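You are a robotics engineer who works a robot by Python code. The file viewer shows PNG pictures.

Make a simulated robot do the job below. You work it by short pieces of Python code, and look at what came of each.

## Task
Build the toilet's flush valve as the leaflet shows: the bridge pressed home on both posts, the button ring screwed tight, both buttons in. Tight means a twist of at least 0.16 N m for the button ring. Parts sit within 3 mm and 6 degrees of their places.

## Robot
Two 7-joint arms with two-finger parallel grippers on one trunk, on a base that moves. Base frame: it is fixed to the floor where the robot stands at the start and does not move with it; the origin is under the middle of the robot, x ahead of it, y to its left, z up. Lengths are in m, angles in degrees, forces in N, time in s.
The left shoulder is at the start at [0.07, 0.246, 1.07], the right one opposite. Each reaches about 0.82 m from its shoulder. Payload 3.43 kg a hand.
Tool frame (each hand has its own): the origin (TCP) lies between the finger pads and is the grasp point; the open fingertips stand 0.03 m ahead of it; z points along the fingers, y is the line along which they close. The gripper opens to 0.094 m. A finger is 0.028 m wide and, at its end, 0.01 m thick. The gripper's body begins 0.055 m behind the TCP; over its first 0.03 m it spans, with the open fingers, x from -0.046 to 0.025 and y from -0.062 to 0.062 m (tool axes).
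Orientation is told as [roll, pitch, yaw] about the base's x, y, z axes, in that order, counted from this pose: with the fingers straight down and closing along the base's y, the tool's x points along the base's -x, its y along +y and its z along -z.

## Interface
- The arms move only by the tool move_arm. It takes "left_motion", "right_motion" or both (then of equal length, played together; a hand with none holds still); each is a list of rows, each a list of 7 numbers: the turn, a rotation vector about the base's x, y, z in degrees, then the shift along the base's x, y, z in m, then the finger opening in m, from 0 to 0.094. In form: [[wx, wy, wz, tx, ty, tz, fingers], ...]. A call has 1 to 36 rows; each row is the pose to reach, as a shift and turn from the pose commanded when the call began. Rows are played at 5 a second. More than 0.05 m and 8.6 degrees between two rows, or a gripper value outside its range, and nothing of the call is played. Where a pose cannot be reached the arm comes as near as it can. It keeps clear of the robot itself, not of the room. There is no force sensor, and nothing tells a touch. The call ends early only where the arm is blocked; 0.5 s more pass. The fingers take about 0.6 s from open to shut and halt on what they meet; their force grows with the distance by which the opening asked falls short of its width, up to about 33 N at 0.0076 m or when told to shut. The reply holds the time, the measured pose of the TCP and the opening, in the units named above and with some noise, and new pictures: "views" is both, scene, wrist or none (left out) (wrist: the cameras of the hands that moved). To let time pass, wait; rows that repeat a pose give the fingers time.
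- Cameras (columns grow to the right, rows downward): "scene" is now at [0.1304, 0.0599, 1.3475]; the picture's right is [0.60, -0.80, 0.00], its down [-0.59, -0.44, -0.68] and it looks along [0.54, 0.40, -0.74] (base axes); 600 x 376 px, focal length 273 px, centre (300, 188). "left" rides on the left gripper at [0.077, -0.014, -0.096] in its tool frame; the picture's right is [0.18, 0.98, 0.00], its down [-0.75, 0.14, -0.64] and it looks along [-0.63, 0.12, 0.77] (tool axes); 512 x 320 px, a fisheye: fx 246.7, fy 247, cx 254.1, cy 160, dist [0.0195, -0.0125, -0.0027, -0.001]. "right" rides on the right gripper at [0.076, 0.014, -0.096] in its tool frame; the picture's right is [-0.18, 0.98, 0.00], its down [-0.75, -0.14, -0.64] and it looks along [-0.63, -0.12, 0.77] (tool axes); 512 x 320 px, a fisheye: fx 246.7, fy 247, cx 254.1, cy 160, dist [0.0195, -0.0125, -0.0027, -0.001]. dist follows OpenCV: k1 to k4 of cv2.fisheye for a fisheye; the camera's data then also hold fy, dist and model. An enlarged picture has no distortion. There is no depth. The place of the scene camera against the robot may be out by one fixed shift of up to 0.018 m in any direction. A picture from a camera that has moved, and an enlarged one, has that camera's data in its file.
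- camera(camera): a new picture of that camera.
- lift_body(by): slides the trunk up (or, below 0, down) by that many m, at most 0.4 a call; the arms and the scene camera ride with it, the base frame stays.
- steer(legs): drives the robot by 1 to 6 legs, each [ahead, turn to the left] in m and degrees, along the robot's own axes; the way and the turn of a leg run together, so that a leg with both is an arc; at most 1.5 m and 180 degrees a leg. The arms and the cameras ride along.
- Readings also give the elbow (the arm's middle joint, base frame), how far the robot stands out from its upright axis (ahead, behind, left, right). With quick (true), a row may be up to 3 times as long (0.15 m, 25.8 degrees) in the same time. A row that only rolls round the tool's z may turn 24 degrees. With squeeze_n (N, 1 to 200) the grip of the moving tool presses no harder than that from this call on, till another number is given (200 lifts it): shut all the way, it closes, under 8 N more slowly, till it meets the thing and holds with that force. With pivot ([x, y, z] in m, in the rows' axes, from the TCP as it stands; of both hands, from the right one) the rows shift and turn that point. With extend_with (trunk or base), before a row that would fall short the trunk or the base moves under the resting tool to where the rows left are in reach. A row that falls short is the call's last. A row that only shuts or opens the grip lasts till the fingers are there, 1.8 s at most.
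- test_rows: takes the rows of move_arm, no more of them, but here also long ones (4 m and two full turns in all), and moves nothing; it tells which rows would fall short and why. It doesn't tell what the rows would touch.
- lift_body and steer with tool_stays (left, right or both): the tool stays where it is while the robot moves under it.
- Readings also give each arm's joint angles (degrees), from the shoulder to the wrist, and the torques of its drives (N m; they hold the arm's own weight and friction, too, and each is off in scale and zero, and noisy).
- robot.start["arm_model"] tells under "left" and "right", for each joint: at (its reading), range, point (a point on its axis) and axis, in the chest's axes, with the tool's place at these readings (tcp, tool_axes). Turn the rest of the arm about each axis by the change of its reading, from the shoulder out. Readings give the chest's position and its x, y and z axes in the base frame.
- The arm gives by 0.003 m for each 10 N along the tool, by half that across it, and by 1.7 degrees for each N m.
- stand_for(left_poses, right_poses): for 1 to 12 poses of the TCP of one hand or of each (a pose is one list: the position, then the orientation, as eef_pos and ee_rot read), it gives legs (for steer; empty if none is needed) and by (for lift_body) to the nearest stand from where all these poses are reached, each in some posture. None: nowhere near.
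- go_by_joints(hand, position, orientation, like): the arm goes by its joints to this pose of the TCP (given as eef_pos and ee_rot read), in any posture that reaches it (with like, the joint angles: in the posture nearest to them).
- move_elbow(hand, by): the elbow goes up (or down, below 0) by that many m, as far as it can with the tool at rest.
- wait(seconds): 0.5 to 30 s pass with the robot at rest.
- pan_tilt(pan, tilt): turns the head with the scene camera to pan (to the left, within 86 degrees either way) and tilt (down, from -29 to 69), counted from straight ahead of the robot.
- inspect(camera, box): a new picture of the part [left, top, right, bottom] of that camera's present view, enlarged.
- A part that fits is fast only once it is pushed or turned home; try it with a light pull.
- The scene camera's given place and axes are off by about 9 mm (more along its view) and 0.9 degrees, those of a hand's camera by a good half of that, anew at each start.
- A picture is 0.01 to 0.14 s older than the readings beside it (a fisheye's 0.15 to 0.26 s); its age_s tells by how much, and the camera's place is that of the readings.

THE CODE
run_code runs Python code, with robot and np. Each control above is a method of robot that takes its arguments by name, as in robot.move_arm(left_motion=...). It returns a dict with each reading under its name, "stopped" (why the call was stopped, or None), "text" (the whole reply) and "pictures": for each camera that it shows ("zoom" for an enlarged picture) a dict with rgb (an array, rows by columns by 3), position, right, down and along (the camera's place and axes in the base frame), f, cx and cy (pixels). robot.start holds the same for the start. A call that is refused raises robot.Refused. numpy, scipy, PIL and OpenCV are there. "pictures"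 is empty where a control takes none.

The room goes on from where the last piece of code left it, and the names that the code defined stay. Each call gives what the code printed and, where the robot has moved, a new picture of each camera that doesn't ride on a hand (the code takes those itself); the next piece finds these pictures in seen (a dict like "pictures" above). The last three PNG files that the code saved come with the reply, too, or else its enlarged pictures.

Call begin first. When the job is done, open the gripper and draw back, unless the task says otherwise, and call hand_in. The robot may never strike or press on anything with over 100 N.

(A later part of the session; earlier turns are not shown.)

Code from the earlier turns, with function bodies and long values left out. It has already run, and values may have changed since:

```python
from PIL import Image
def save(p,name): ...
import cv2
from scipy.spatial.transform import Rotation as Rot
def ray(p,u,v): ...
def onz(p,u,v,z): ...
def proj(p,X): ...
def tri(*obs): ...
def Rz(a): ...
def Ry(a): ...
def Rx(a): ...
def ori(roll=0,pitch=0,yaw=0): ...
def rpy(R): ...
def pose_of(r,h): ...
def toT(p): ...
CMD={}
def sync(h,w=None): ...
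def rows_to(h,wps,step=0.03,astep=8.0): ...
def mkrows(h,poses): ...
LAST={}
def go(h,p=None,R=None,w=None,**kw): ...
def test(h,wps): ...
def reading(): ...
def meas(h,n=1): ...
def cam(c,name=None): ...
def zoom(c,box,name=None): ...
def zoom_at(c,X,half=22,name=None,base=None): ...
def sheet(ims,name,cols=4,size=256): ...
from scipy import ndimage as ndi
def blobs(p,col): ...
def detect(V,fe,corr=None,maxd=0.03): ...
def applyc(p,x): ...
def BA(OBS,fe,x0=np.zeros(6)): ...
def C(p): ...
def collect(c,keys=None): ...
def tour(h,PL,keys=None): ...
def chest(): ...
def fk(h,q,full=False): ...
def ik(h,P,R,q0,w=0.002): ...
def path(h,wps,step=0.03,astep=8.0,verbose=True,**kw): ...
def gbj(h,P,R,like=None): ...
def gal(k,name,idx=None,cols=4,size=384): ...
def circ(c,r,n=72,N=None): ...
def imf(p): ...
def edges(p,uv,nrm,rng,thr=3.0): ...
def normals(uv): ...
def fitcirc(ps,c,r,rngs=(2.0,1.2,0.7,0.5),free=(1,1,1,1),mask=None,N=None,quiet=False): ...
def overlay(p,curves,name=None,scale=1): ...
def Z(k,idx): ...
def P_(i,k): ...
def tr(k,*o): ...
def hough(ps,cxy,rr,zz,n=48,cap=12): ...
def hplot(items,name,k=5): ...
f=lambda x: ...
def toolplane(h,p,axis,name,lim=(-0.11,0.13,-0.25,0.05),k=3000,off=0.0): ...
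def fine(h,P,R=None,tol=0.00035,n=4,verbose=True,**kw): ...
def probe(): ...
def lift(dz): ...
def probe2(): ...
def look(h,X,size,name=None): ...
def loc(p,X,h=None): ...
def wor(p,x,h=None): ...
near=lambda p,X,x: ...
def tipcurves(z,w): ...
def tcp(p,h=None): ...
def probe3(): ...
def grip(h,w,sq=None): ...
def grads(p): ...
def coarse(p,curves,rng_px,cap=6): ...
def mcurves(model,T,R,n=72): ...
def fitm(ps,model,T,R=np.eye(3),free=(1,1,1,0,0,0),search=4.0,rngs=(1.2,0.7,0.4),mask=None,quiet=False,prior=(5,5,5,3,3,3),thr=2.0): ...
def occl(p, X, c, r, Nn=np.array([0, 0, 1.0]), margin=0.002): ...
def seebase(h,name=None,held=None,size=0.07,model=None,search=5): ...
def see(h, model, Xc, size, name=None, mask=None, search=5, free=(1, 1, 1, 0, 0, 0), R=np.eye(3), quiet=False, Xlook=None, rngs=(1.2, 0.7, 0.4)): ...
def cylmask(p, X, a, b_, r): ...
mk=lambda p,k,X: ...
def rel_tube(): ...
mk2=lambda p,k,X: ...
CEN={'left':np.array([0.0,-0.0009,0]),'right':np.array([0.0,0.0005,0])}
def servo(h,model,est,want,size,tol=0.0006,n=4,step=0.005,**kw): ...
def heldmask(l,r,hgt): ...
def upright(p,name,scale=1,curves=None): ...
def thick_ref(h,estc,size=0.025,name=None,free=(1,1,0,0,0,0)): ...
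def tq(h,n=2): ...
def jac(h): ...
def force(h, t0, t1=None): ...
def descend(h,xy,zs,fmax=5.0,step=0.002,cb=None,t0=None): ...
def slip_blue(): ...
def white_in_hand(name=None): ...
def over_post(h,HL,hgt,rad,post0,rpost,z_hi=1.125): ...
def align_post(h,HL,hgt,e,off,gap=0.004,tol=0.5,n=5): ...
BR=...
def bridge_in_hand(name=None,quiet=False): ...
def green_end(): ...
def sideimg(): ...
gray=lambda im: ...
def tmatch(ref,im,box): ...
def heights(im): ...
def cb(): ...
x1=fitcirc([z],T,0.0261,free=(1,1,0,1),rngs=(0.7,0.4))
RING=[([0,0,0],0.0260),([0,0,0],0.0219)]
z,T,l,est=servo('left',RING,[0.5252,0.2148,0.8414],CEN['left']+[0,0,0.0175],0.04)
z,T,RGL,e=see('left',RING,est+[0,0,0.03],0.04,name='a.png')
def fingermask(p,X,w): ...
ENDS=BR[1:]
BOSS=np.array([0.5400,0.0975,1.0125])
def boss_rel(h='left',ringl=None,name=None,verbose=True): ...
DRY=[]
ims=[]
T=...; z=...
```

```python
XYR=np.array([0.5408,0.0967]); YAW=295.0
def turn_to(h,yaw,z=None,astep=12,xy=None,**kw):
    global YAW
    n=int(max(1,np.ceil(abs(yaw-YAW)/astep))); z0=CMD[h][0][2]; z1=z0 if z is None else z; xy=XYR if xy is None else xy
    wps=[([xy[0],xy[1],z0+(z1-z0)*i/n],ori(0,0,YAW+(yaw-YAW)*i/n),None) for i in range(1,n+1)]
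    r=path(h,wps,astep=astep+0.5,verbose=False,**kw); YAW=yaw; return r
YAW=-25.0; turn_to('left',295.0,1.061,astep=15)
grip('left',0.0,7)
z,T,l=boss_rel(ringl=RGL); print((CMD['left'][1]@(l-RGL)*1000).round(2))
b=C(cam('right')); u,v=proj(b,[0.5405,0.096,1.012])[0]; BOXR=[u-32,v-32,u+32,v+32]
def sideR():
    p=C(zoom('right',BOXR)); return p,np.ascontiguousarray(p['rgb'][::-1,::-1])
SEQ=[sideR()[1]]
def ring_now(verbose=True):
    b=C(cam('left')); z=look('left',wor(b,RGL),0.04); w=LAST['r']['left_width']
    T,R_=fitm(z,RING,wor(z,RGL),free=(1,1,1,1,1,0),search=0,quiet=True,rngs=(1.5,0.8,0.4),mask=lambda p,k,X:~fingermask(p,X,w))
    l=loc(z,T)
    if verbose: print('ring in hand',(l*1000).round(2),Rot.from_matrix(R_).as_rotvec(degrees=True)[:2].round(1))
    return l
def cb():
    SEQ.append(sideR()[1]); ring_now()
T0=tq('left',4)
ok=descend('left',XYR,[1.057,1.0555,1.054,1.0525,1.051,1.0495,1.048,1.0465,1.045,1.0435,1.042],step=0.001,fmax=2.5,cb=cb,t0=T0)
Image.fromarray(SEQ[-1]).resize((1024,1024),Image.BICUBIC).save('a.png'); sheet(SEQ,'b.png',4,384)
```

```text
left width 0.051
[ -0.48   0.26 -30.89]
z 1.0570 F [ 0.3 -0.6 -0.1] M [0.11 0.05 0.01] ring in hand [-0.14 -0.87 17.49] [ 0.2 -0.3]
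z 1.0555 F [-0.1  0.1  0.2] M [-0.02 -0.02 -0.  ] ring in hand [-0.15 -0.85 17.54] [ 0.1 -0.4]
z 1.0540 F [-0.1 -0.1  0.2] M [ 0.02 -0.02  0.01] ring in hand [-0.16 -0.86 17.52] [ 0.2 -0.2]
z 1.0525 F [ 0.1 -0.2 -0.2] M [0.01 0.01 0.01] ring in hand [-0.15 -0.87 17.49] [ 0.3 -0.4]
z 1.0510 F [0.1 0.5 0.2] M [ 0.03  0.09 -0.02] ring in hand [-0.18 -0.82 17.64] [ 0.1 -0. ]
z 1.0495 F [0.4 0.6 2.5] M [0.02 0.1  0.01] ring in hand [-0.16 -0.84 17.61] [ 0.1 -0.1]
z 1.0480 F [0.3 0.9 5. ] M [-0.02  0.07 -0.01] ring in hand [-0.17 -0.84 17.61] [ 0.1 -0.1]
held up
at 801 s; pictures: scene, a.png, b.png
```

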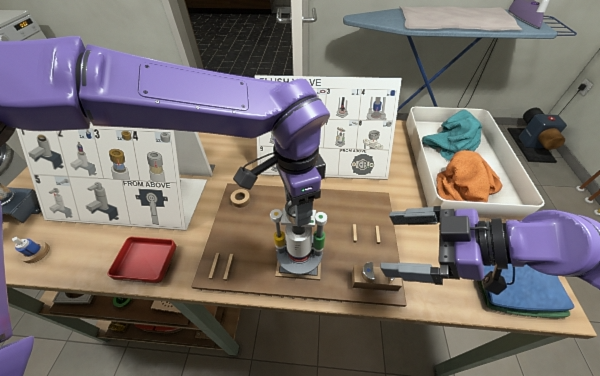

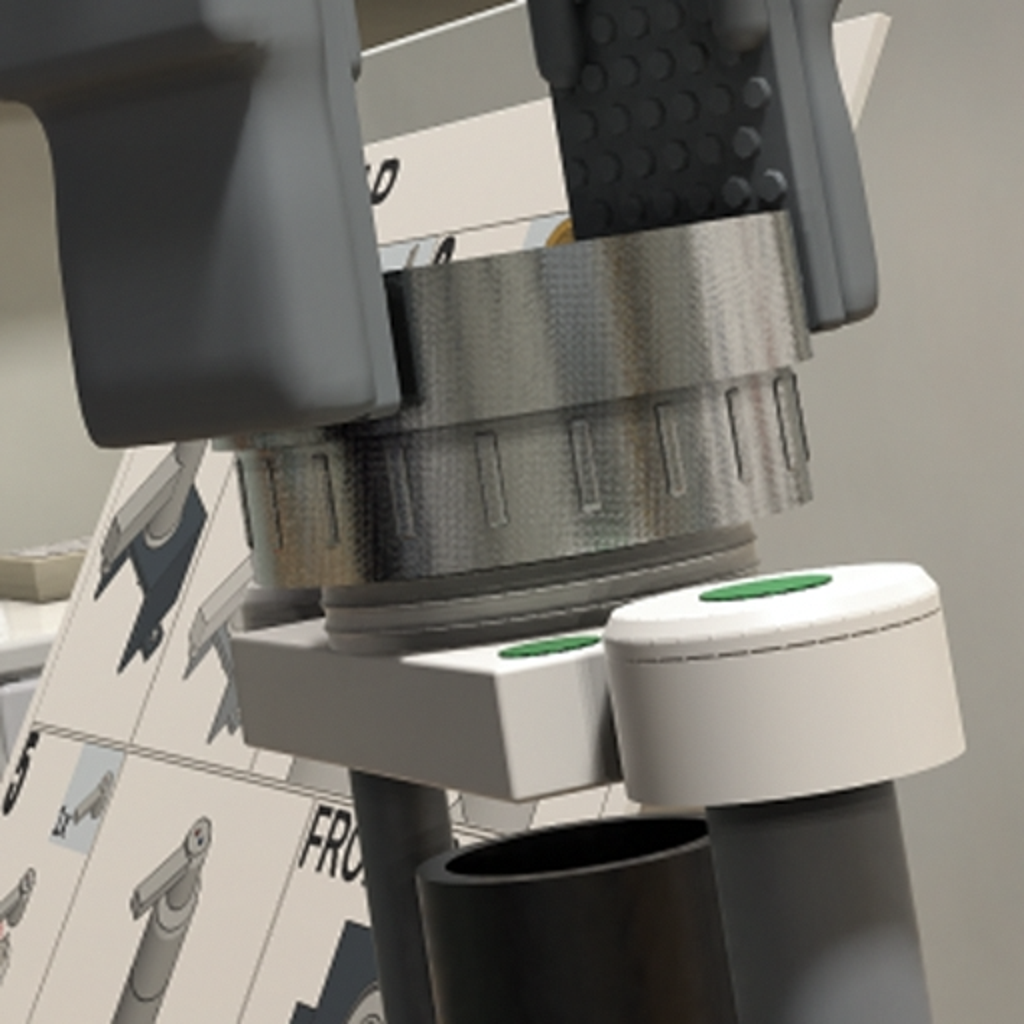

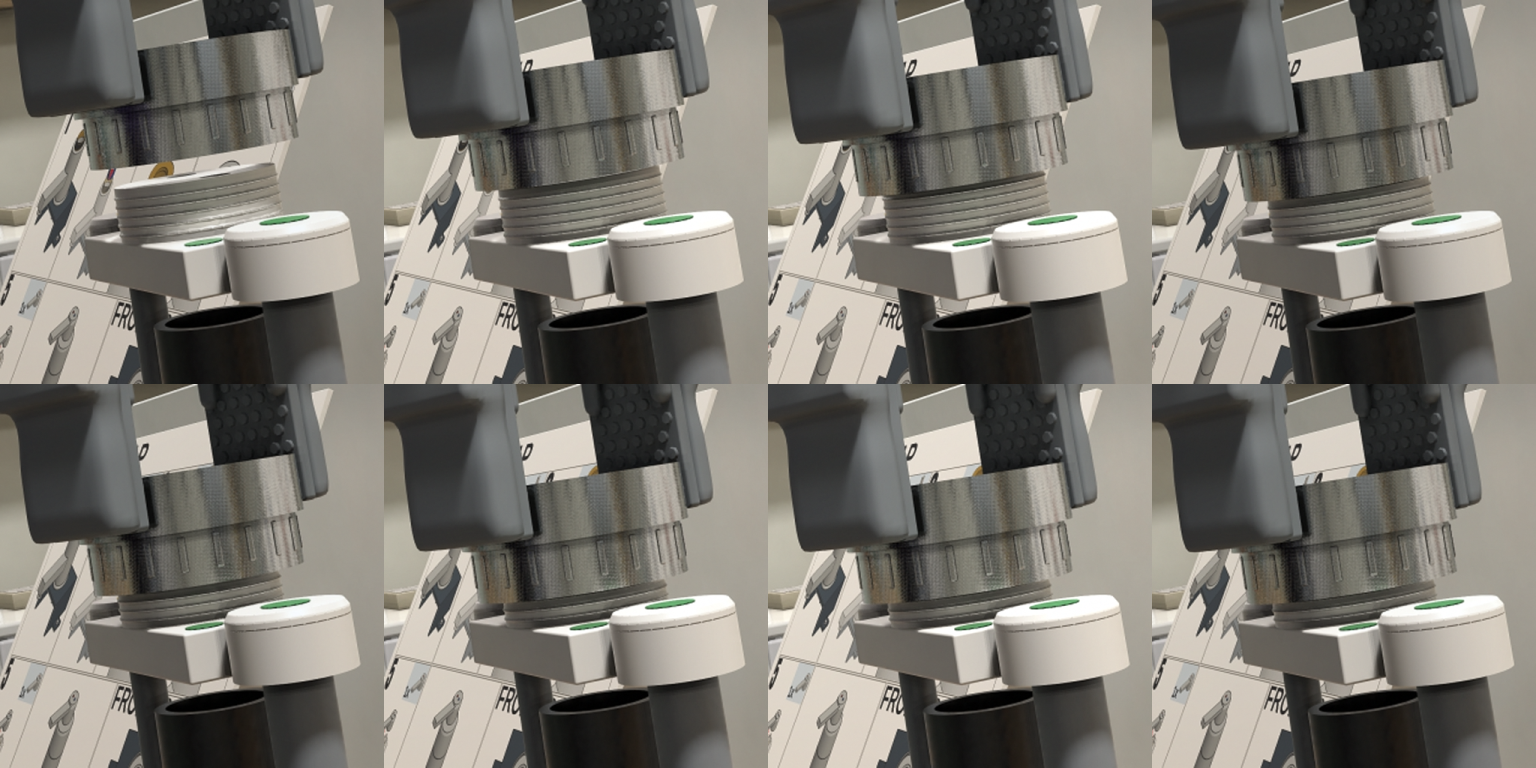

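```python
J7_0=0.08
def screw(yaws,zstart,fwant=3.0,tmax=0.12,pitch=0.0025,astep=8):
    zc=zstart
    for yw in yaws:
        zc-=pitch*abs(YAW-yw)/360
        turn_to('left',yw,zc,astep=astep); t=tq('left',3); w=force('left',T0,t); t7=t[6]-J7_0
        SEQ.append(sideR()[1]); l=ring_now(False)
        print('yaw',yw,'z %.4f'%zc,'F',w[:3].round(1),'t7 %.3f'%t7,'ring loc',(l*1000).round(2),'J7',LAST['r']['left_joint angles'][6])
        if abs(t7)>tmax: print('torque rises'); break
        zc+=np.clip((w[2]-fwant)*0.0003,-0.0008,0.0012)
    return zc
SEQ=[]
zc=screw(range(275,-30,-20),1.049)
sheet(SEQ,'b.png',4,384)
```

```text
yaw 275 z 1.0489 F [1.  1.  2.7] t7 -0.043 ring loc [-0.22 -0.85 17.68] J7 140.2
yaw 255 z 1.0486 F [0.6 1.1 3. ] t7 -0.037 ring loc [-0.05 -0.89 17.47] J7 120.2
yaw 235 z 1.0485 F [0.9 0.7 3. ] t7 -0.053 ring loc [-0.09 -0.88 17.46] J7 100.1
yaw 215 z 1.0484 F [1.5 0.7 3.5] t7 -0.047 ring loc [-0.12 -0.87 17.45] J7 80.2
yaw 195 z 1.0484 F [2.1 1.1 3.7] t7 -0.033 ring loc [-0.05 -0.87 17.31] J7 60.4
yaw 175 z 1.0485 F [1.6 0.8 3.3] t7 -0.030 ring loc [-0.08 -0.91 17.37] J7 40.4
yaw 155 z 1.0484 F [1.  0.9 2.9] t7 -0.037 ring loc [-0.18 -0.88 17.53] J7 20.2
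yaw 135 z 1.0482 F [ 1.7 -1.4  2.7] t7 -0.020 ring loc [-0.15 -0.86 17.58] J7 0.1
yaw 115 z 1.0480 F [ 1.9 -1.3  2.8] t7 -0.057 ring loc [-0.07 -0.86 17.51] J7 -19.8
yaw 95 z 1.0478 F [ 1.6 -0.9  3. ] t7 -0.033 ring loc [-0.22 -0.85 17.79] J7 -39.8
yaw 75 z 1.0476 F [1.7 0.9 3.5] t7 -0.030 ring loc [-0.16 -0.92 17.72] J7 -59.8
yaw 55 z 1.0477 F [ 1.8 -1.3  3.3] t7 -0.033 ring loc [-0.02 -0.86 17.4 ] J7 -79.8
yaw 35 z 1.0476 F [-0.1  0.2  3.3] t7 -0.030 ring loc [-0.08 -0.86 17.44] J7 -99.9
yaw 15 z 1.0475 F [0.1 0.5 3.4] t7 -0.040 ring loc [-0.06 -0.85 17.4 ] J7 -119.9
yaw -5 z 1.0475 F [0.2 0.4 3. ] t7 -0.037 ring loc [ 0.02 -0.89 17.24] J7 -139.5
yaw -25 z 1.0474 F [-0.1  0.8  3.1] t7 -0.060 ring loc [-0.04 -0.9  17.28] J7 -159.8
at 843 s; pictures: scene, b.png
```

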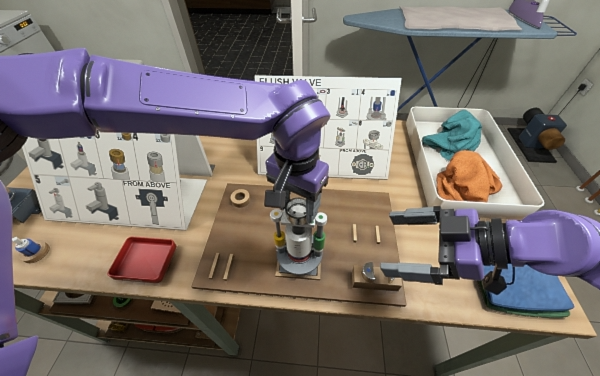

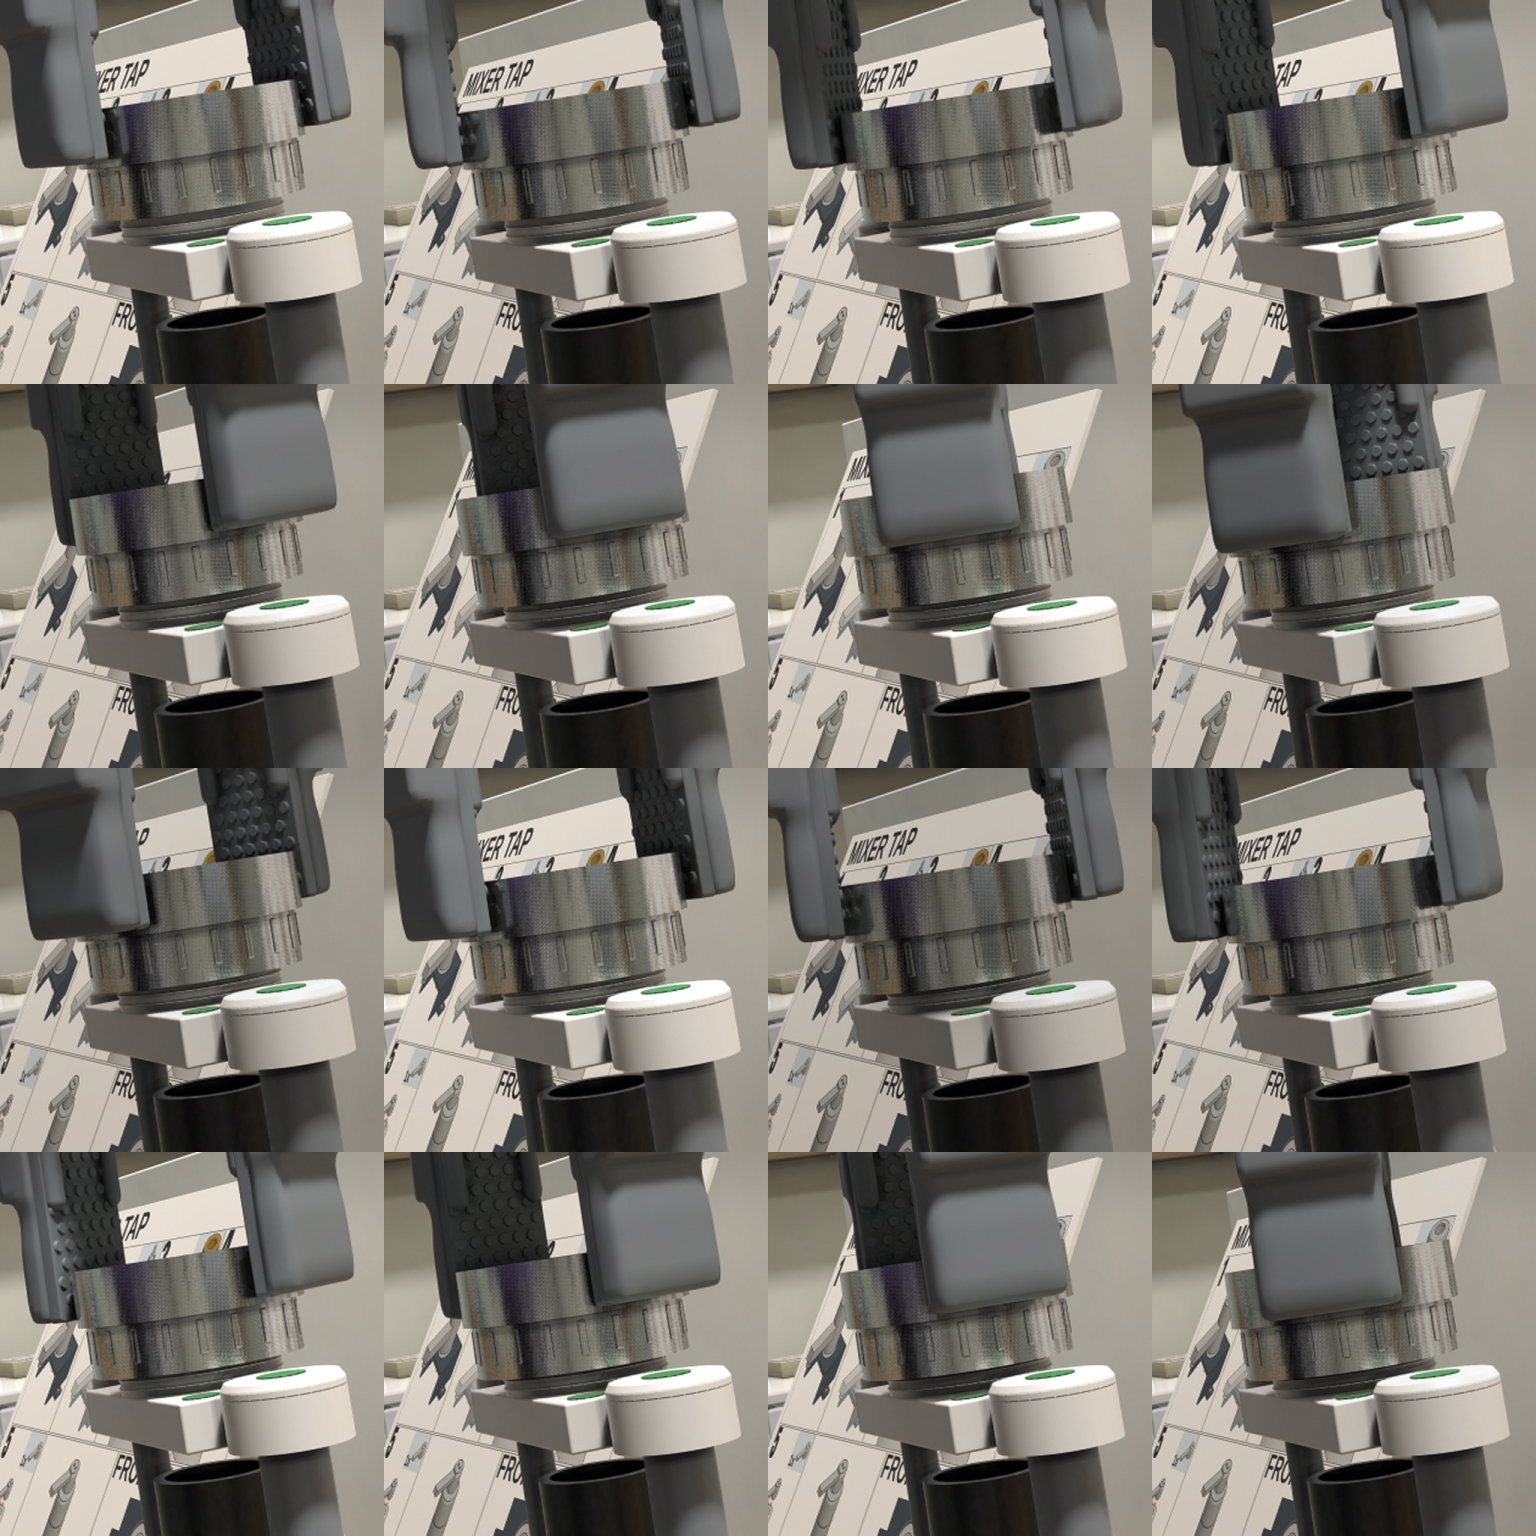

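```python
def regrip(zc,sq=7,yaw0=295.0):
    global RGL,T0
    go('left',[XYR[0],XYR[1],zc+0.0015],verbose=False); grip('left',0.064)
    turn_to('left',yaw0,zc+0.0015,astep=15)
    reading(); RGL=ring_now(); 
    d=CMD['left'][1]@(RGL-np.array([-0.0002,-0.00086,RGL[2]])); print('off centre',(d*1000).round(2))
    if np.abs(d[:2]).max()>0.0008:
        go('left',CMD['left'][0]+[d[0],d[1],0],verbose=False); reading(); RGL=ring_now()
    T0=tq('left',4); grip('left',0.057); grip('left',0.0,sq); RGL=ring_now()
regrip(zc)
SEQ=[]
zc=screw(range(275,-30,-20),zc,pitch=0.002)
sheet(SEQ[::2]+SEQ[-1:],'b.png',3,512)
```

```text
left width 0.0645
ring in hand [ 0.63 -1.49 17.73] [-0.2 -0.1]
off centre [-0.92  0.49  0.  ]
ring in hand [-0.6  -1.04 17.71] [-0.2 -0.1]
left width 0.0571
left width 0.0509
ring in hand [-0.12 -0.86 17.77] [-0.1 -0.1]
yaw 275 z 1.0473 F [-0.9  0.5  2.1] t7 -0.030 ring loc [-0.12 -0.82 17.61] J7 140.3
yaw 255 z 1.0469 F [0.3 0.5 2.2] t7 -0.033 ring loc [ 0.06 -0.9  17.48] J7 120.3
yaw 235 z 1.0465 F [0.2 0.6 4.5] t7 -0.047 ring loc [ 0.07 -0.88 17.5 ] J7 100.3
yaw 215 z 1.0469 F [0.5 1.  2.7] t7 -0.030 ring loc [ 0.06 -0.93 17.37] J7 80.3
yaw 195 z 1.0467 F [0.9 0.8 2.6] t7 -0.033 ring loc [ 0.11 -0.87 17.23] J7 60.3
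yaw 175 z 1.0465 F [0.9 1.1 2.5] t7 -0.023 ring loc [ 0.07 -0.89 17.27] J7 40.2
yaw 155 z 1.0462 F [0.5 1.3 4.4] t7 -0.037 ring loc [-0.03 -0.88 17.48] J7 20.0
yaw 135 z 1.0465 F [0.7 0.7 2. ] t7 -0.020 ring loc [-0.05 -0.87 17.52] J7 0.3
yaw 115 z 1.0461 F [0.9 0.4 2.3] t7 -0.020 ring loc [ 0.08 -0.87 17.41] J7 -19.8
yaw 95 z 1.0458 F [0.8 0.9 2.6] t7 -0.023 ring loc [-0.06 -0.83 17.65] J7 -40.0
yaw 75 z 1.0456 F [0.8 1.1 2.1] t7 -0.027 ring loc [-0.07 -0.84 17.59] J7 -59.9
yaw 55 z 1.0452 F [1.  1.1 4.4] t7 -0.033 ring loc [ 0.03 -0.84 17.39] J7 -79.9
yaw 35 z 1.0455 F [1.3 1.1 4.6] t7 -0.027 ring loc [ 0.11 -0.89 17.23] J7 -99.7
yaw 15 z 1.0458 F [1.1 0.6 2.5] t7 -0.030 ring loc [-1.   -0.35 18.96] J7 -119.7
yaw -5 z 1.0456 F [-0.4  0.5  2.7] t7 -0.050 ring loc [ 0.09 -0.92 17.25] J7 -139.8
yaw -25 z 1.0454 F [0.9 0.8 2.6] t7 -0.027 ring loc [ 0.08 -0.91 17.25] J7 -159.7
at 898 s; pictures: scene, b.png
```

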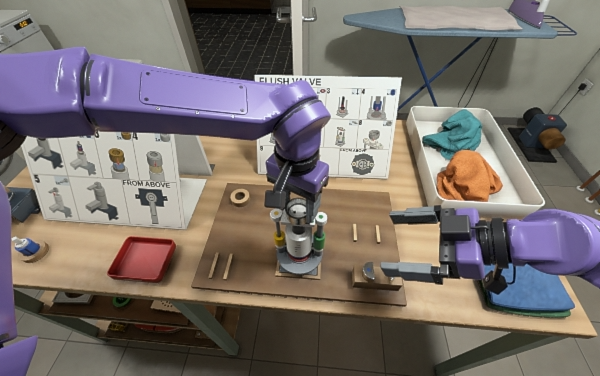

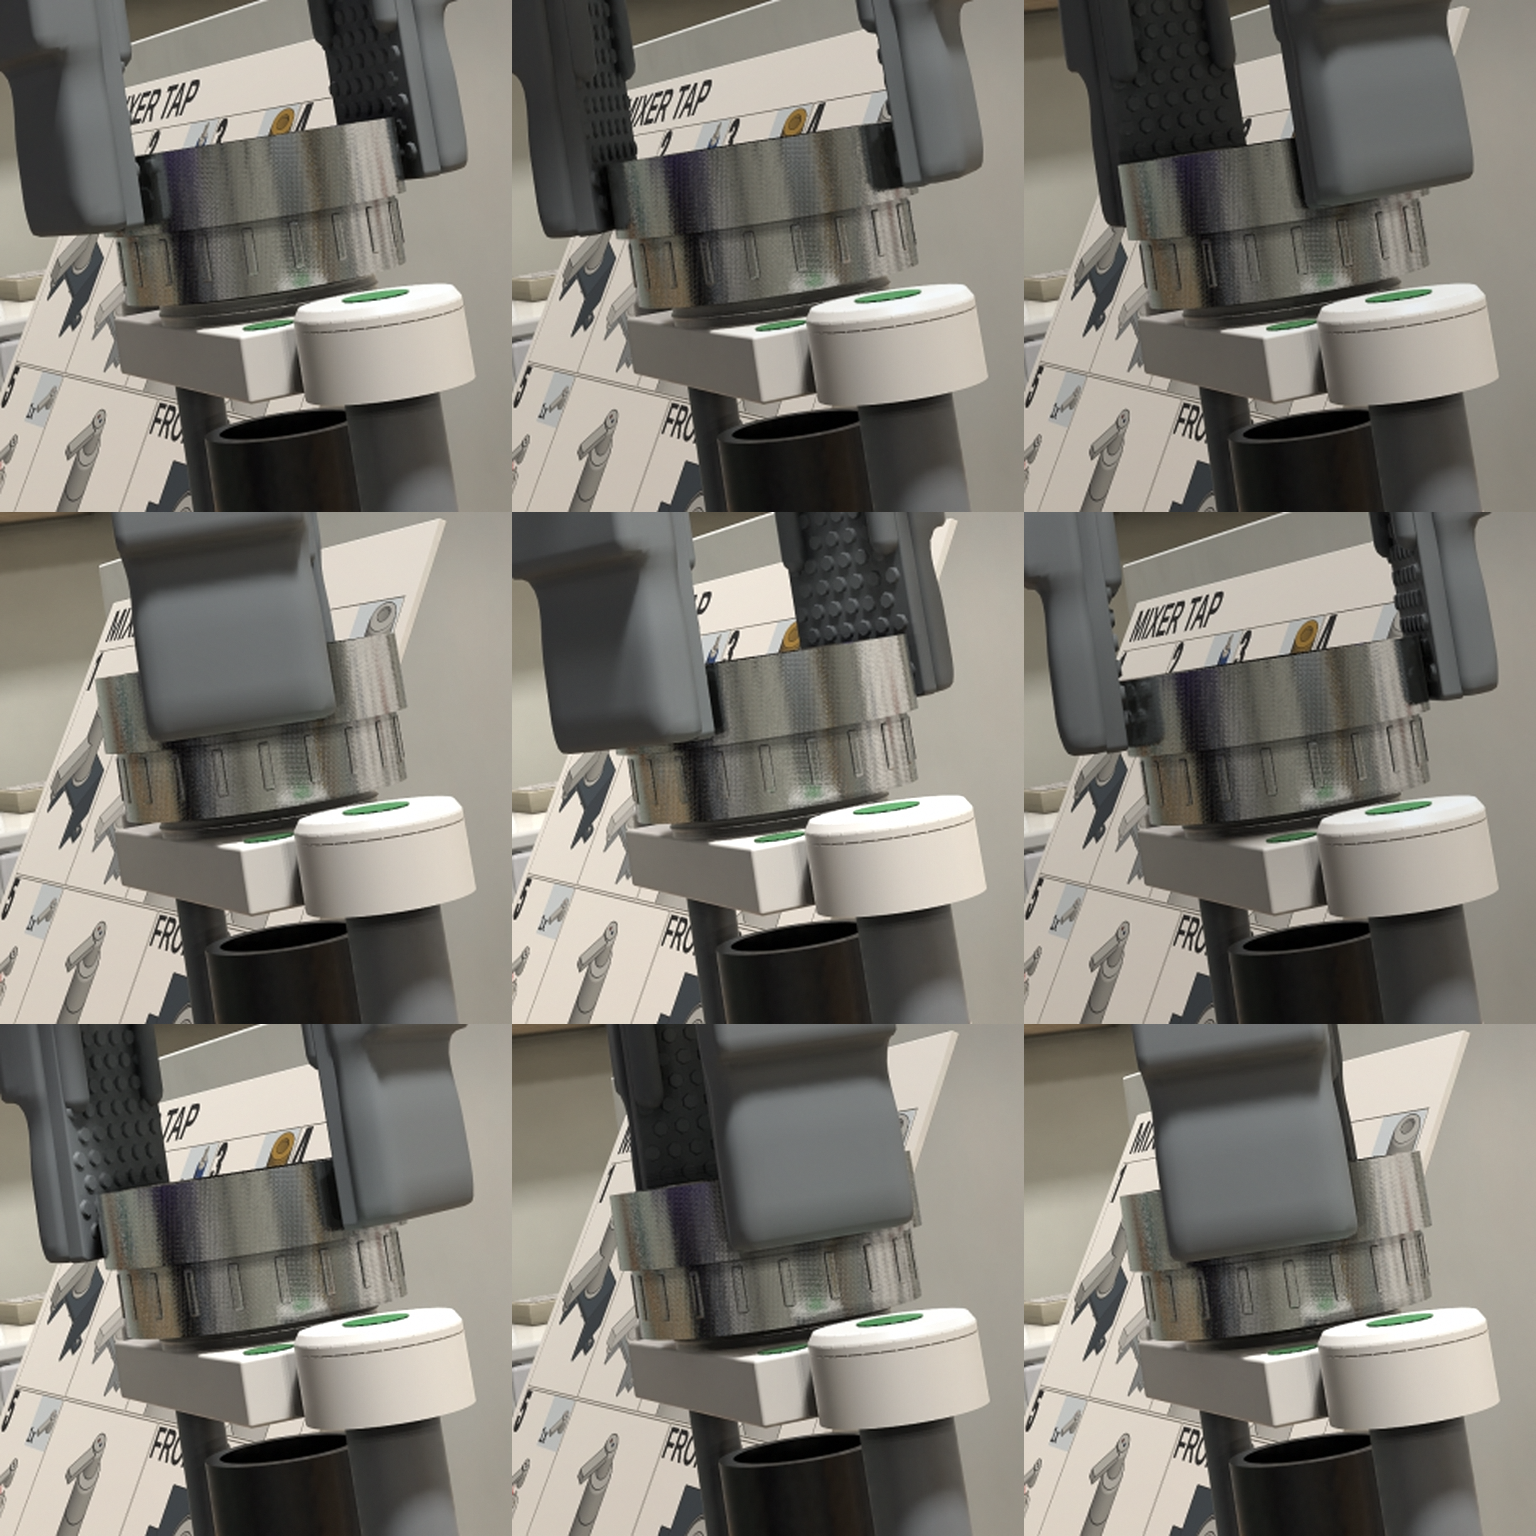

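```python
regrip(zc)
SEQ=[]
zc=screw(range(285,-30,-10),zc,pitch=0.002,tmax=0.10,astep=5)
sheet(SEQ[-6:],'b.png',3,512)
```

```text
left width 0.0637
ring in hand [ 0.47 -0.94 18.1 ] [-0.1 -0.1]
off centre [-0.36  0.58  0.  ]
left width 0.0578
left width 0.0512
ring in hand [ 0.84 -0.82 17.74] [0.  0.1]
yaw 285 z 1.0452 F [-0.3 -1.5  2.6] t7 -0.037 ring loc [ 0.79 -0.85 17.78] J7 150.2
yaw 275 z 1.0450 F [-1.9  0.5  4.4] t7 -0.030 ring loc [ 0.79 -0.86 17.7 ] J7 140.4
yaw 265 z 1.0454 F [-0.8  0.6  2.4] t7 -0.033 ring loc [ 0.84 -0.9  17.79] J7 130.5
yaw 255 z 1.0451 F [-1.5  0.1  2.4] t7 -0.037 ring loc [ 0.98 -0.91 17.56] J7 120.2
yaw 245 z 1.0449 F [-1.5  0.4  2.7] t7 -0.033 ring loc [ 0.91 -0.9  17.57] J7 110.5
yaw 235 z 1.0448 F [-1.9  0.6  4.7] t7 -0.040 ring loc [ 0.89 -0.96 17.72] J7 100.2
yaw 225 z 1.0452 F [-1.8  0.5  2.8] t7 -0.033 ring loc [ 0.86 -0.89 17.51] J7 90.3
yaw 215 z 1.0451 F [-1.5  0.8  3. ] t7 -0.040 ring loc [ 0.91 -0.93 17.5 ] J7 80.2
yaw 205 z 1.0450 F [-1.4  1.   3.1] t7 -0.057 ring loc [ 0.92 -0.96 17.53] J7 70.2
yaw 195 z 1.0450 F [-0.7  1.   3. ] t7 -0.043 ring loc [ 0.91 -0.93 17.53] J7 60.4
yaw 185 z 1.0449 F [-1.1  0.9  2.6] t7 -0.043 ring loc [ 0.82 -0.94 17.61] J7 50.0
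yaw 175 z 1.0447 F [-0.8  0.9  2.6] t7 -0.010 ring loc [ 0.85 -0.91 17.52] J7 40.3
yaw 165 z 1.0446 F [-1.   0.8  2.1] t7 -0.030 ring loc [ 0.86 -0.86 17.55] J7 30.1
yaw 155 z 1.0443 F [-0.9  0.8  2.4] t7 -0.023 ring loc [ 0.81 -0.92 17.73] J7 20.3
yaw 145 z 1.0440 F [0.1 1.3 4.1] t7 -0.040 ring loc [ 0.79 -0.87 17.73] J7 10.3
yaw 135 z 1.0443 F [-0.9  0.7  2.1] t7 -0.050 ring loc [ 0.78 -0.9  17.72] J7 -0.1
yaw 125 z 1.0440 F [-1.   0.6  2.6] t7 -0.020 ring loc [ 0.95 -0.89 17.52] J7 -10.0
yaw 115 z 1.0438 F [-1.3  1.4  4.5] t7 -0.033 ring loc [ 0.9  -0.89 17.6 ] J7 -19.9
yaw 105 z 1.0442 F [0.  1.  2.1] t7 -0.023 ring loc [ 0.91 -0.86 17.59] J7 -29.8
yaw 95 z 1.0439 F [0.5 2.4 2.8] t7 -0.043 ring loc [ 0.8  -0.86 17.75] J7 -39.7
yaw 85 z 1.0438 F [0.7 2.1 3.2] t7 -0.033 ring loc [ 0.9  -0.85 17.59] J7 -49.6
yaw 75 z 1.0438 F [1.1 1.4 2.7] t7 -0.037 ring loc [ 0.91 -0.87 17.54] J7 -59.6
yaw 65 z 1.0436 F [1.  1.1 2.8] t7 -0.027 ring loc [ 0.88 -0.88 17.54] J7 -69.5
yaw 55 z 1.0435 F [0.7 1.  3.1] t7 -0.017 ring loc [ 0.86 -0.91 17.65] J7 -79.5
yaw 45 z 1.0435 F [0.8 0.8 3. ] t7 -0.033 ring loc [ 0.88 -0.87 17.44] J7 -89.5
yaw 35 z 1.0434 F [0.9 1.  5.3] t7 -0.017 ring loc [ 0.87 -0.87 17.49] J7 -99.4
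yaw 25 z 1.0441 F [0.6 0.7 3. ] t7 -0.017 ring loc [ 0.91 -0.9  17.42] J7 -109.4
yaw 15 z 1.0440 F [0.9 0.7 3.1] t7 -0.023 ring loc [ 0.88 -0.92 17.43] J7 -119.3
yaw 5 z 1.0440 F [1.1 0.6 2.9] t7 -0.033 ring loc [ 0.88 -0.91 17.46] J7 -129.2
yaw -5 z 1.0439 F [1.  0.5 2.8] t7 -0.023 ring loc [ 0.94 -0.91 17.31] J7 -139.2
yaw -15 z 1.0438 F [0.8 0.6 2.8] t7 -0.040 ring loc [ 0.9  -0.91 17.39] J7 -149.2
yaw -25 z 1.0437 F [ 0.7  0.8 -0.2] t7 -0.010 ring loc [ 0.89 -0.91 17.4 ] J7 -159.2
at 987 s; pictures: scene, b.png
```

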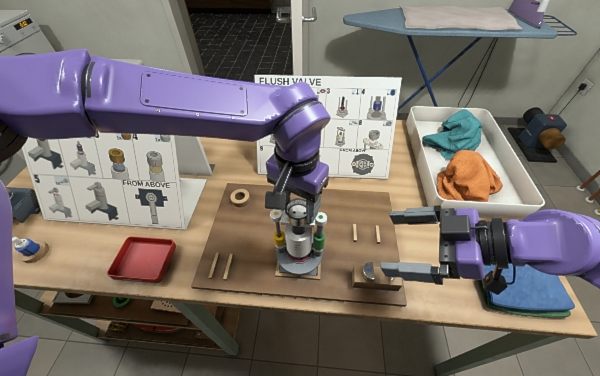

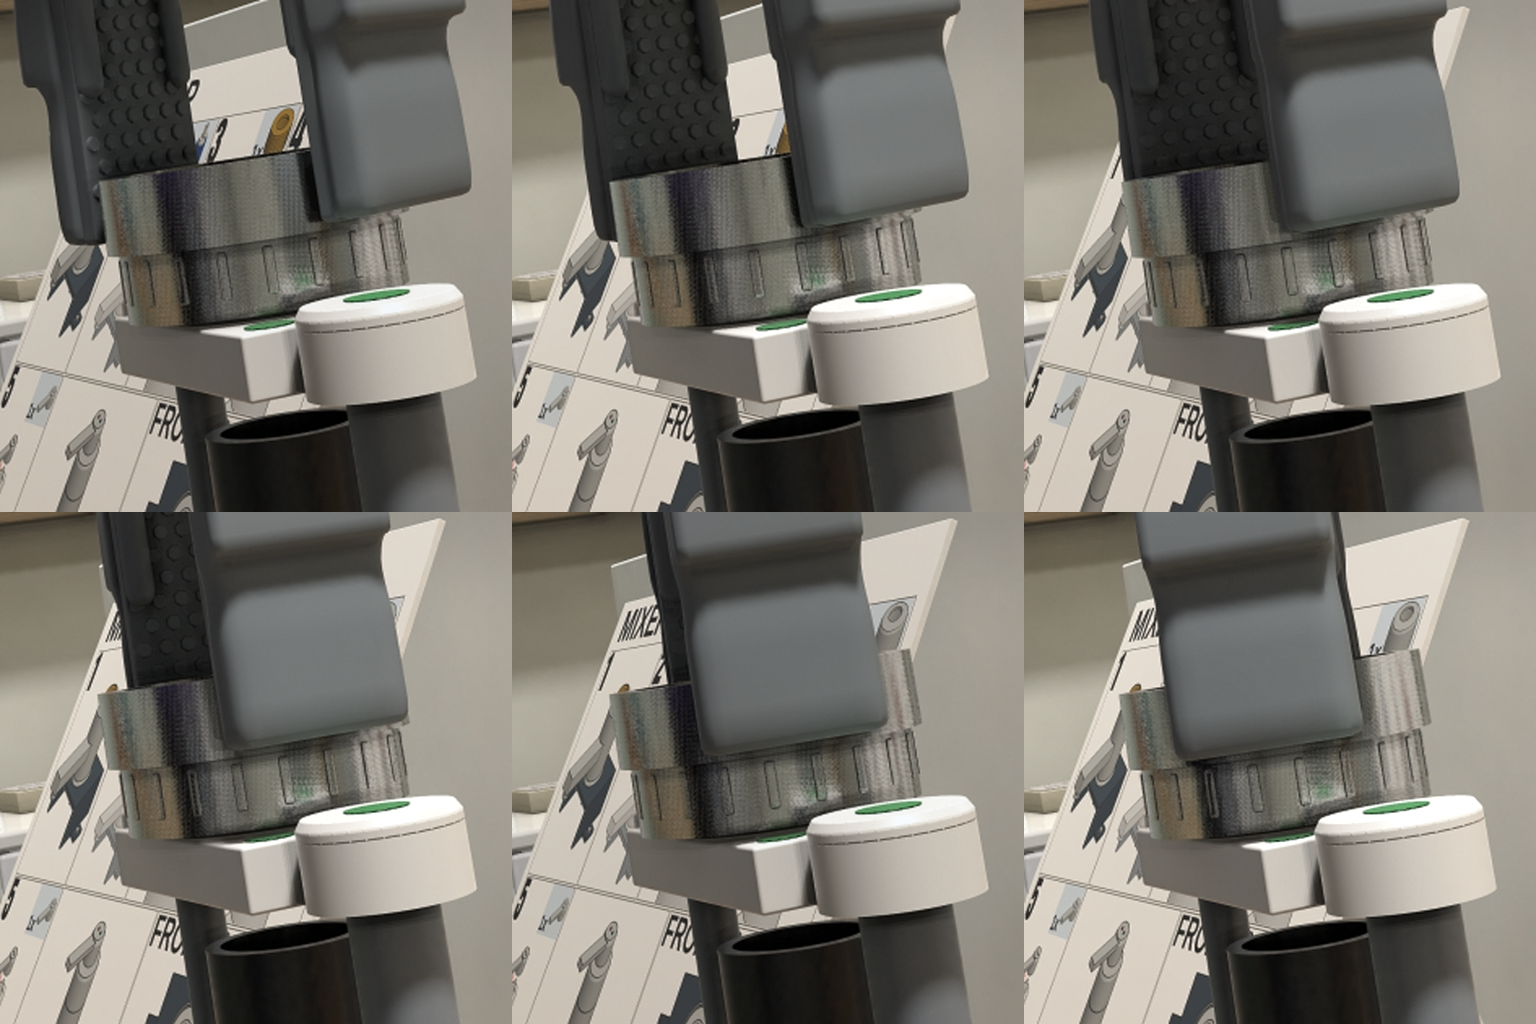

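```python
regrip(zc)
SEQ=[]
zc=screw(range(290,100,-5),zc-0.0003,pitch=0.002,tmax=0.10,astep=2.5,fwant=3.5)
sheet(SEQ[-3:],'b.png',3,512)
```

```text
left width 0.0642
ring in hand [ 0.41 -1.41 17.25] [ 0. -0.]
off centre [-0.75  0.32  0.  ]
left width 0.0594
left width 0.0518
ring in hand [ 0.83 -0.86 17.4 ] [ 0.  -0.1]
yaw 290 z 1.0425 F [0.2 0.2 4.7] t7 -0.040 ring loc [ 0.89 -0.81 17.31] J7 155.6
yaw 285 z 1.0429 F [0.  0.3 2.8] t7 -0.047 ring loc [ 0.85 -0.82 17.29] J7 150.9
yaw 280 z 1.0426 F [ 0.1 -1.4  2.5] t7 -0.017 ring loc [ 0.81 -0.8  17.29] J7 145.7
yaw 275 z 1.0423 F [ 0.5 -1.6  4.6] t7 -0.030 ring loc [ 0.83 -0.82 17.16] J7 141.0
yaw 270 z 1.0426 F [ 0.5 -1.8  2.6] t7 -0.037 ring loc [ 0.8  -0.85 17.12] J7 135.5
yaw 265 z 1.0423 F [ 0.6 -1.2  2.9] t7 -0.030 ring loc [ 0.86 -0.88 17.15] J7 130.7
yaw 260 z 1.0421 F [ 0.6 -1.5  2.7] t7 -0.050 ring loc [ 0.95 -0.88 16.96] J7 125.6
yaw 255 z 1.0419 F [-1.1  0.2  5.2] t7 -0.030 ring loc [ 0.97 -0.91 16.87] J7 120.8
yaw 250 z 1.0423 F [ 0.9 -1.5  3. ] t7 -0.027 ring loc [ 0.92 -0.9  16.97] J7 115.6
yaw 245 z 1.0422 F [0.8 0.1 3.1] t7 -0.047 ring loc [ 1.   -0.9  16.82] J7 111.0
yaw 240 z 1.0420 F [-0.1 -1.8  3.2] t7 -0.043 ring loc [ 0.98 -0.9  16.82] J7 105.6
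yaw 235 z 1.0419 F [-0.9  0.1  3.4] t7 -0.043 ring loc [ 0.92 -0.91 16.9 ] J7 100.6
yaw 230 z 1.0418 F [-0.4  0.5  5.2] t7 -0.043 ring loc [ 0.88 -0.95 16.63] J7 95.5
yaw 225 z 1.0423 F [-0.3  0.1  3.5] t7 -0.040 ring loc [ 0.88 -0.91 16.5 ] J7 90.4
yaw 220 z 1.0423 F [1.5 0.3 3.5] t7 -0.047 ring loc [ 0.95 -0.91 16.43] J7 85.7
yaw 215 z 1.0423 F [-0.6  0.2  3.3] t7 -0.033 ring loc [ 0.9  -0.93 16.44] J7 80.5
yaw 210 z 1.0422 F [-0.7  0.6  0.5] t7 -0.033 ring loc [ 0.9  -0.92 16.3 ] J7 75.4
yaw 205 z 1.0414 F [0.2 0.6 2.6] t7 -0.033 ring loc [ 0.93 -0.91 16.4 ] J7 70.9
yaw 200 z 1.0411 F [0.4 0.9 4.6] t7 -0.057 ring loc [ 0.94 -0.92 16.32] J7 65.7
yaw 195 z 1.0414 F [-0.6  0.2  2.3] t7 -0.110 ring loc [ 0.92 -0.92 16.36] J7 60.7
torque rises
at 1048 s; pictures: scene, b.png
```

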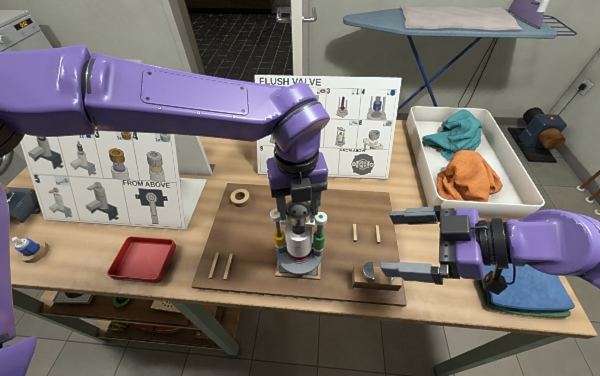

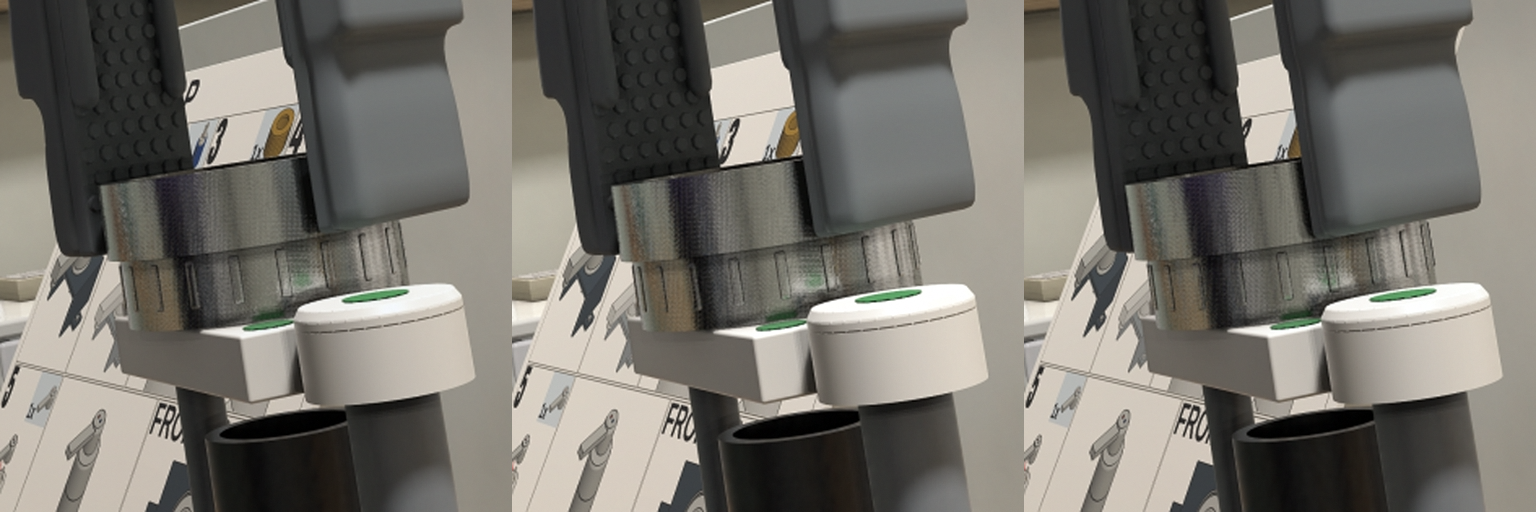

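```python
SEQ=[sideR()[1]]
zc=1.0408
print('now',(tq('left',8)[6]-J7_0).round(3))
hist=[]
for i in range(14):
    turn_to('left',YAW-1.5,zc,astep=0.75); t=tq('left',8); w=force('left',T0,t); t7=t[6]-J7_0; SEQ.append(sideR()[1]); hist.append(t7)
    g=tmatch(SEQ[0],SEQ[-1],(330,290,490,400))/6.3
    print('yaw',YAW,'F',w[:3].round(1),'t7 %.3f'%t7,'J7',LAST['r']['left_joint angles'][6],'green end moved',g.round(2))
    if abs(t7)>0.245: break
    if len(hist)>4 and abs(t7)<max(np.abs(hist[:-3]))+0.01: print('no more rise'); break
sheet(SEQ,'b.png',4,384)
```

```text
now -0.09
yaw 193.5 F [-0.9  0.9  3.9] t7 -0.095 J7 59.1 green end moved [-0.01  0.21]
yaw 192.0 F [0.3 1.  2.7] t7 0.015 J7 58.0 green end moved [-0.62  0.15]
yaw 190.5 F [-0.6  0.4  2.6] t7 -0.124 J7 56.3 green end moved [0.02 0.04]
yaw 189.0 F [0.1 0.4 2.3] t7 -0.148 J7 55.0 green end moved [-0.54  0.18]
yaw 187.5 F [0.5 0.6 2.6] t7 -0.164 J7 53.6 green end moved [-0.75  0.18]
yaw 186.0 F [-0.   2.2  2.8] t7 -0.184 J7 52.2 green end moved [-0.33  0.21]
yaw 184.5 F [0.4 0.7 2.5] t7 -0.167 J7 50.8 green end moved [-0.83  0.16]
yaw 183.0 F [-0.2  0.6  1.6] t7 -0.095 J7 49.1 green end moved [-0.65  0.17]
no more rise
at 1090 s; pictures: scene, b.png
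```

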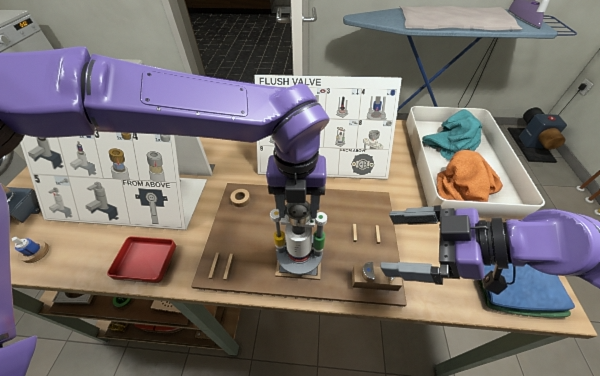

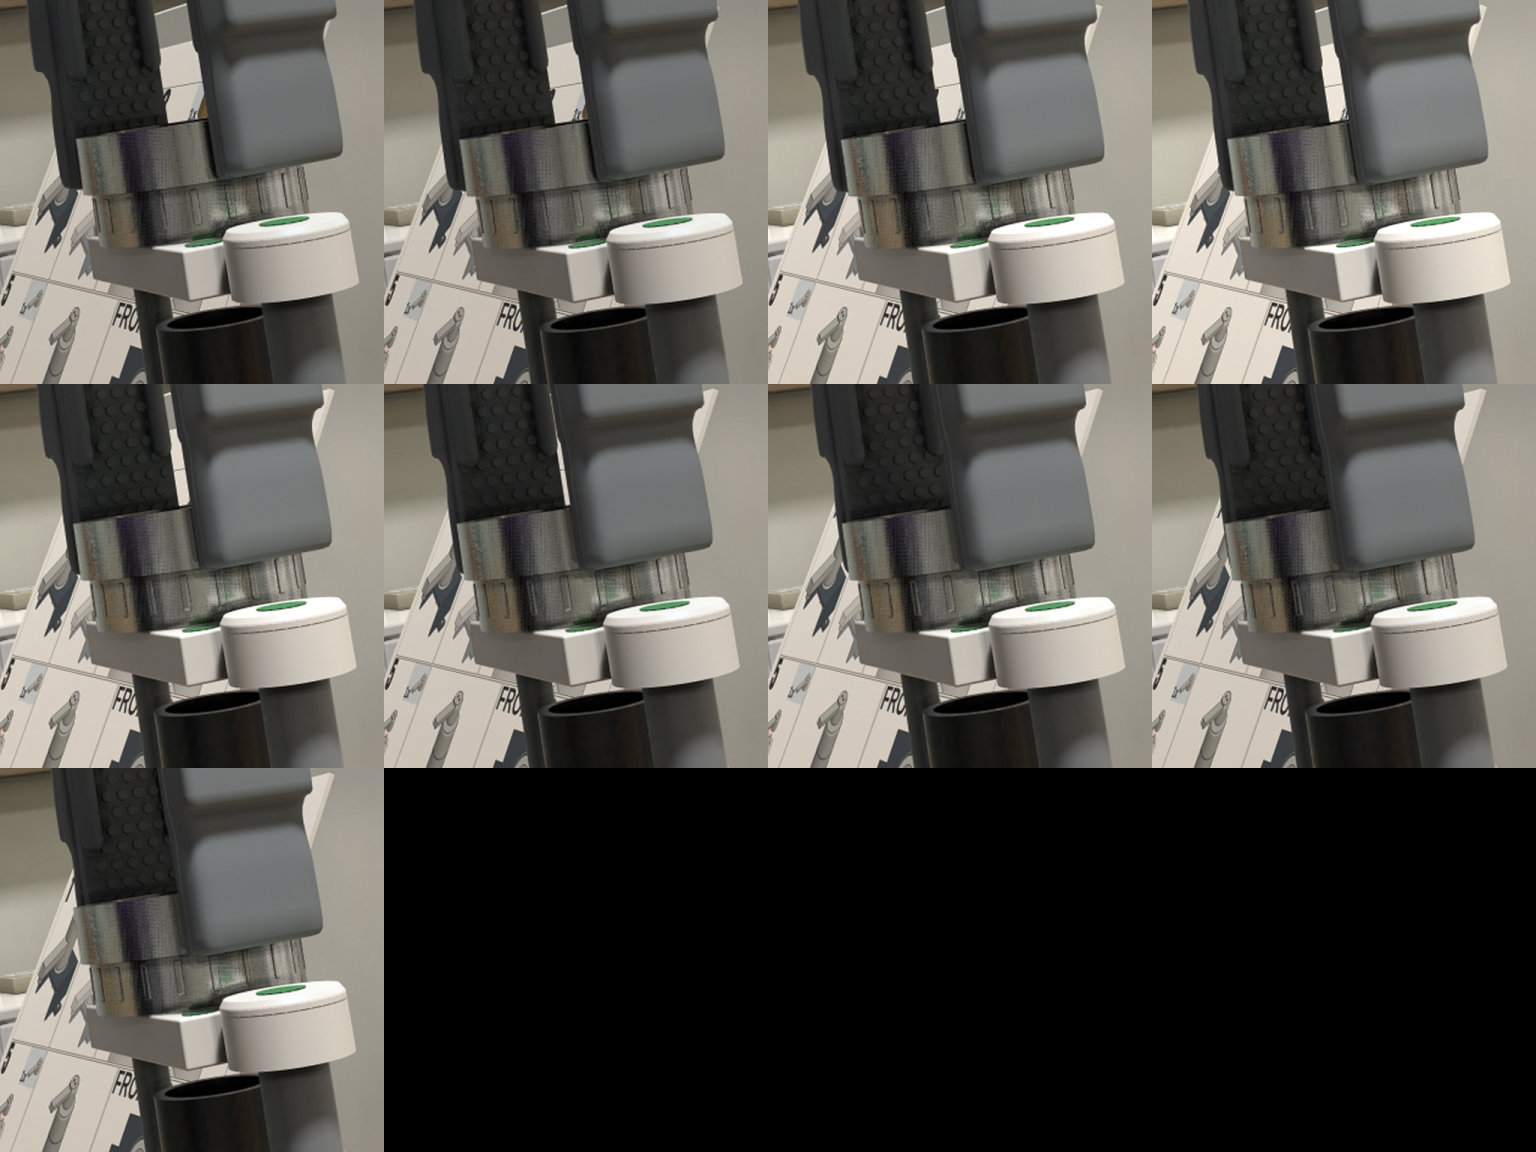

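```python
grip('left',0.0,10)
def ribs(im):
    g=gray(im); xs=np.arange(130,330); prof=np.mean([cv2.remap(g,(xs+0.14*d).astype(np.float32)[None],(283+d-0.06*(xs-230)*1.0).astype(np.float32)[None],cv2.INTER_LINEAR)[0] for d in range(-10,11)],0)
    h=prof-ndi.median_filter(prof,9); return [int(xs[i]) for i in range(3,len(xs)-3) if h[i]==h[i-3:i+4].min() and h[i]<-10]
for im in SEQ: print(ribs(im))
S2=[]
for i in range(10):
    turn_to('left',YAW-1.5,1.0405,astep=1.5); t=tq('left',8); w=force('left',T0,t); t7=t[6]-J7_0; S2.append(sideR()[1])
    g=tmatch(SEQ[0],S2[-1],(330,290,490,400))/6.3
    print('yaw',YAW,'F',w[:3].round(1),'t7 %.3f'%t7,'J7',LAST['r']['left_joint angles'][6],'green end',g.round(2),ribs(S2[-1]))
    if abs(t7)>0.245: break
sheet(S2,'b.png',3,512)
```

```text
left width 0.0512
[147, 220, 256, 267, 304, 314]
[146, 176, 217, 253, 264, 301, 311]
[142, 172, 214, 250, 260, 298, 308]
[144, 172, 213, 248, 259, 297, 307]
[139, 167, 207, 242, 253, 290, 300]
[137, 163, 197, 238, 248, 286, 296]
[137, 163, 196, 202, 236, 247, 285, 295]
[135, 160, 193, 199, 233, 244, 281, 291]
[136, 161, 194, 200, 234, 245, 282, 292]
yaw 181.5 F [0.8 0.6 2.3] t7 -0.206 J7 47.9 green end [-0.83  0.16] [134, 158, 190, 197, 231, 241, 279, 288, 324]
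yaw 180.0 F [0.6 0.7 2.4] t7 -0.188 J7 46.2 green end [-0.85  0.15] [133, 156, 182, 188, 195, 228, 238, 276, 285, 322]
yaw 178.5 F [0.7 0.8 2.4] t7 -0.188 J7 45.0 green end [-0.87  0.14] [133, 156, 182, 188, 195, 228, 238, 276, 286, 322]
yaw 177.0 F [1.  0.5 2.8] t7 -0.189 J7 43.2 green end [-0.86  0.16] [133, 156, 182, 188, 195, 228, 238, 276, 285, 322]
yaw 175.5 F [0.9 0.7 2.5] t7 -0.216 J7 41.7 green end [-0.87  0.17] [155, 180, 186, 193, 225, 235, 273, 283, 320]
yaw 174.0 F [1.  0.8 2.6] t7 -0.236 J7 40.0 green end [-0.87  0.14] [152, 178, 183, 222, 232, 269, 279, 316]
yaw 172.5 F [0.9 0.8 2.7] t7 -0.245 J7 38.4 green end [-0.85  0.15] [150, 179, 218, 228, 265, 275, 313]
yaw 171.0 F [0.8 0.8 2.5] t7 -0.266 J7 37.3 green end [-0.86  0.15] [149, 177, 216, 225, 263, 273, 310, 320]
at 1128 s; pictures: scene, b.png
```

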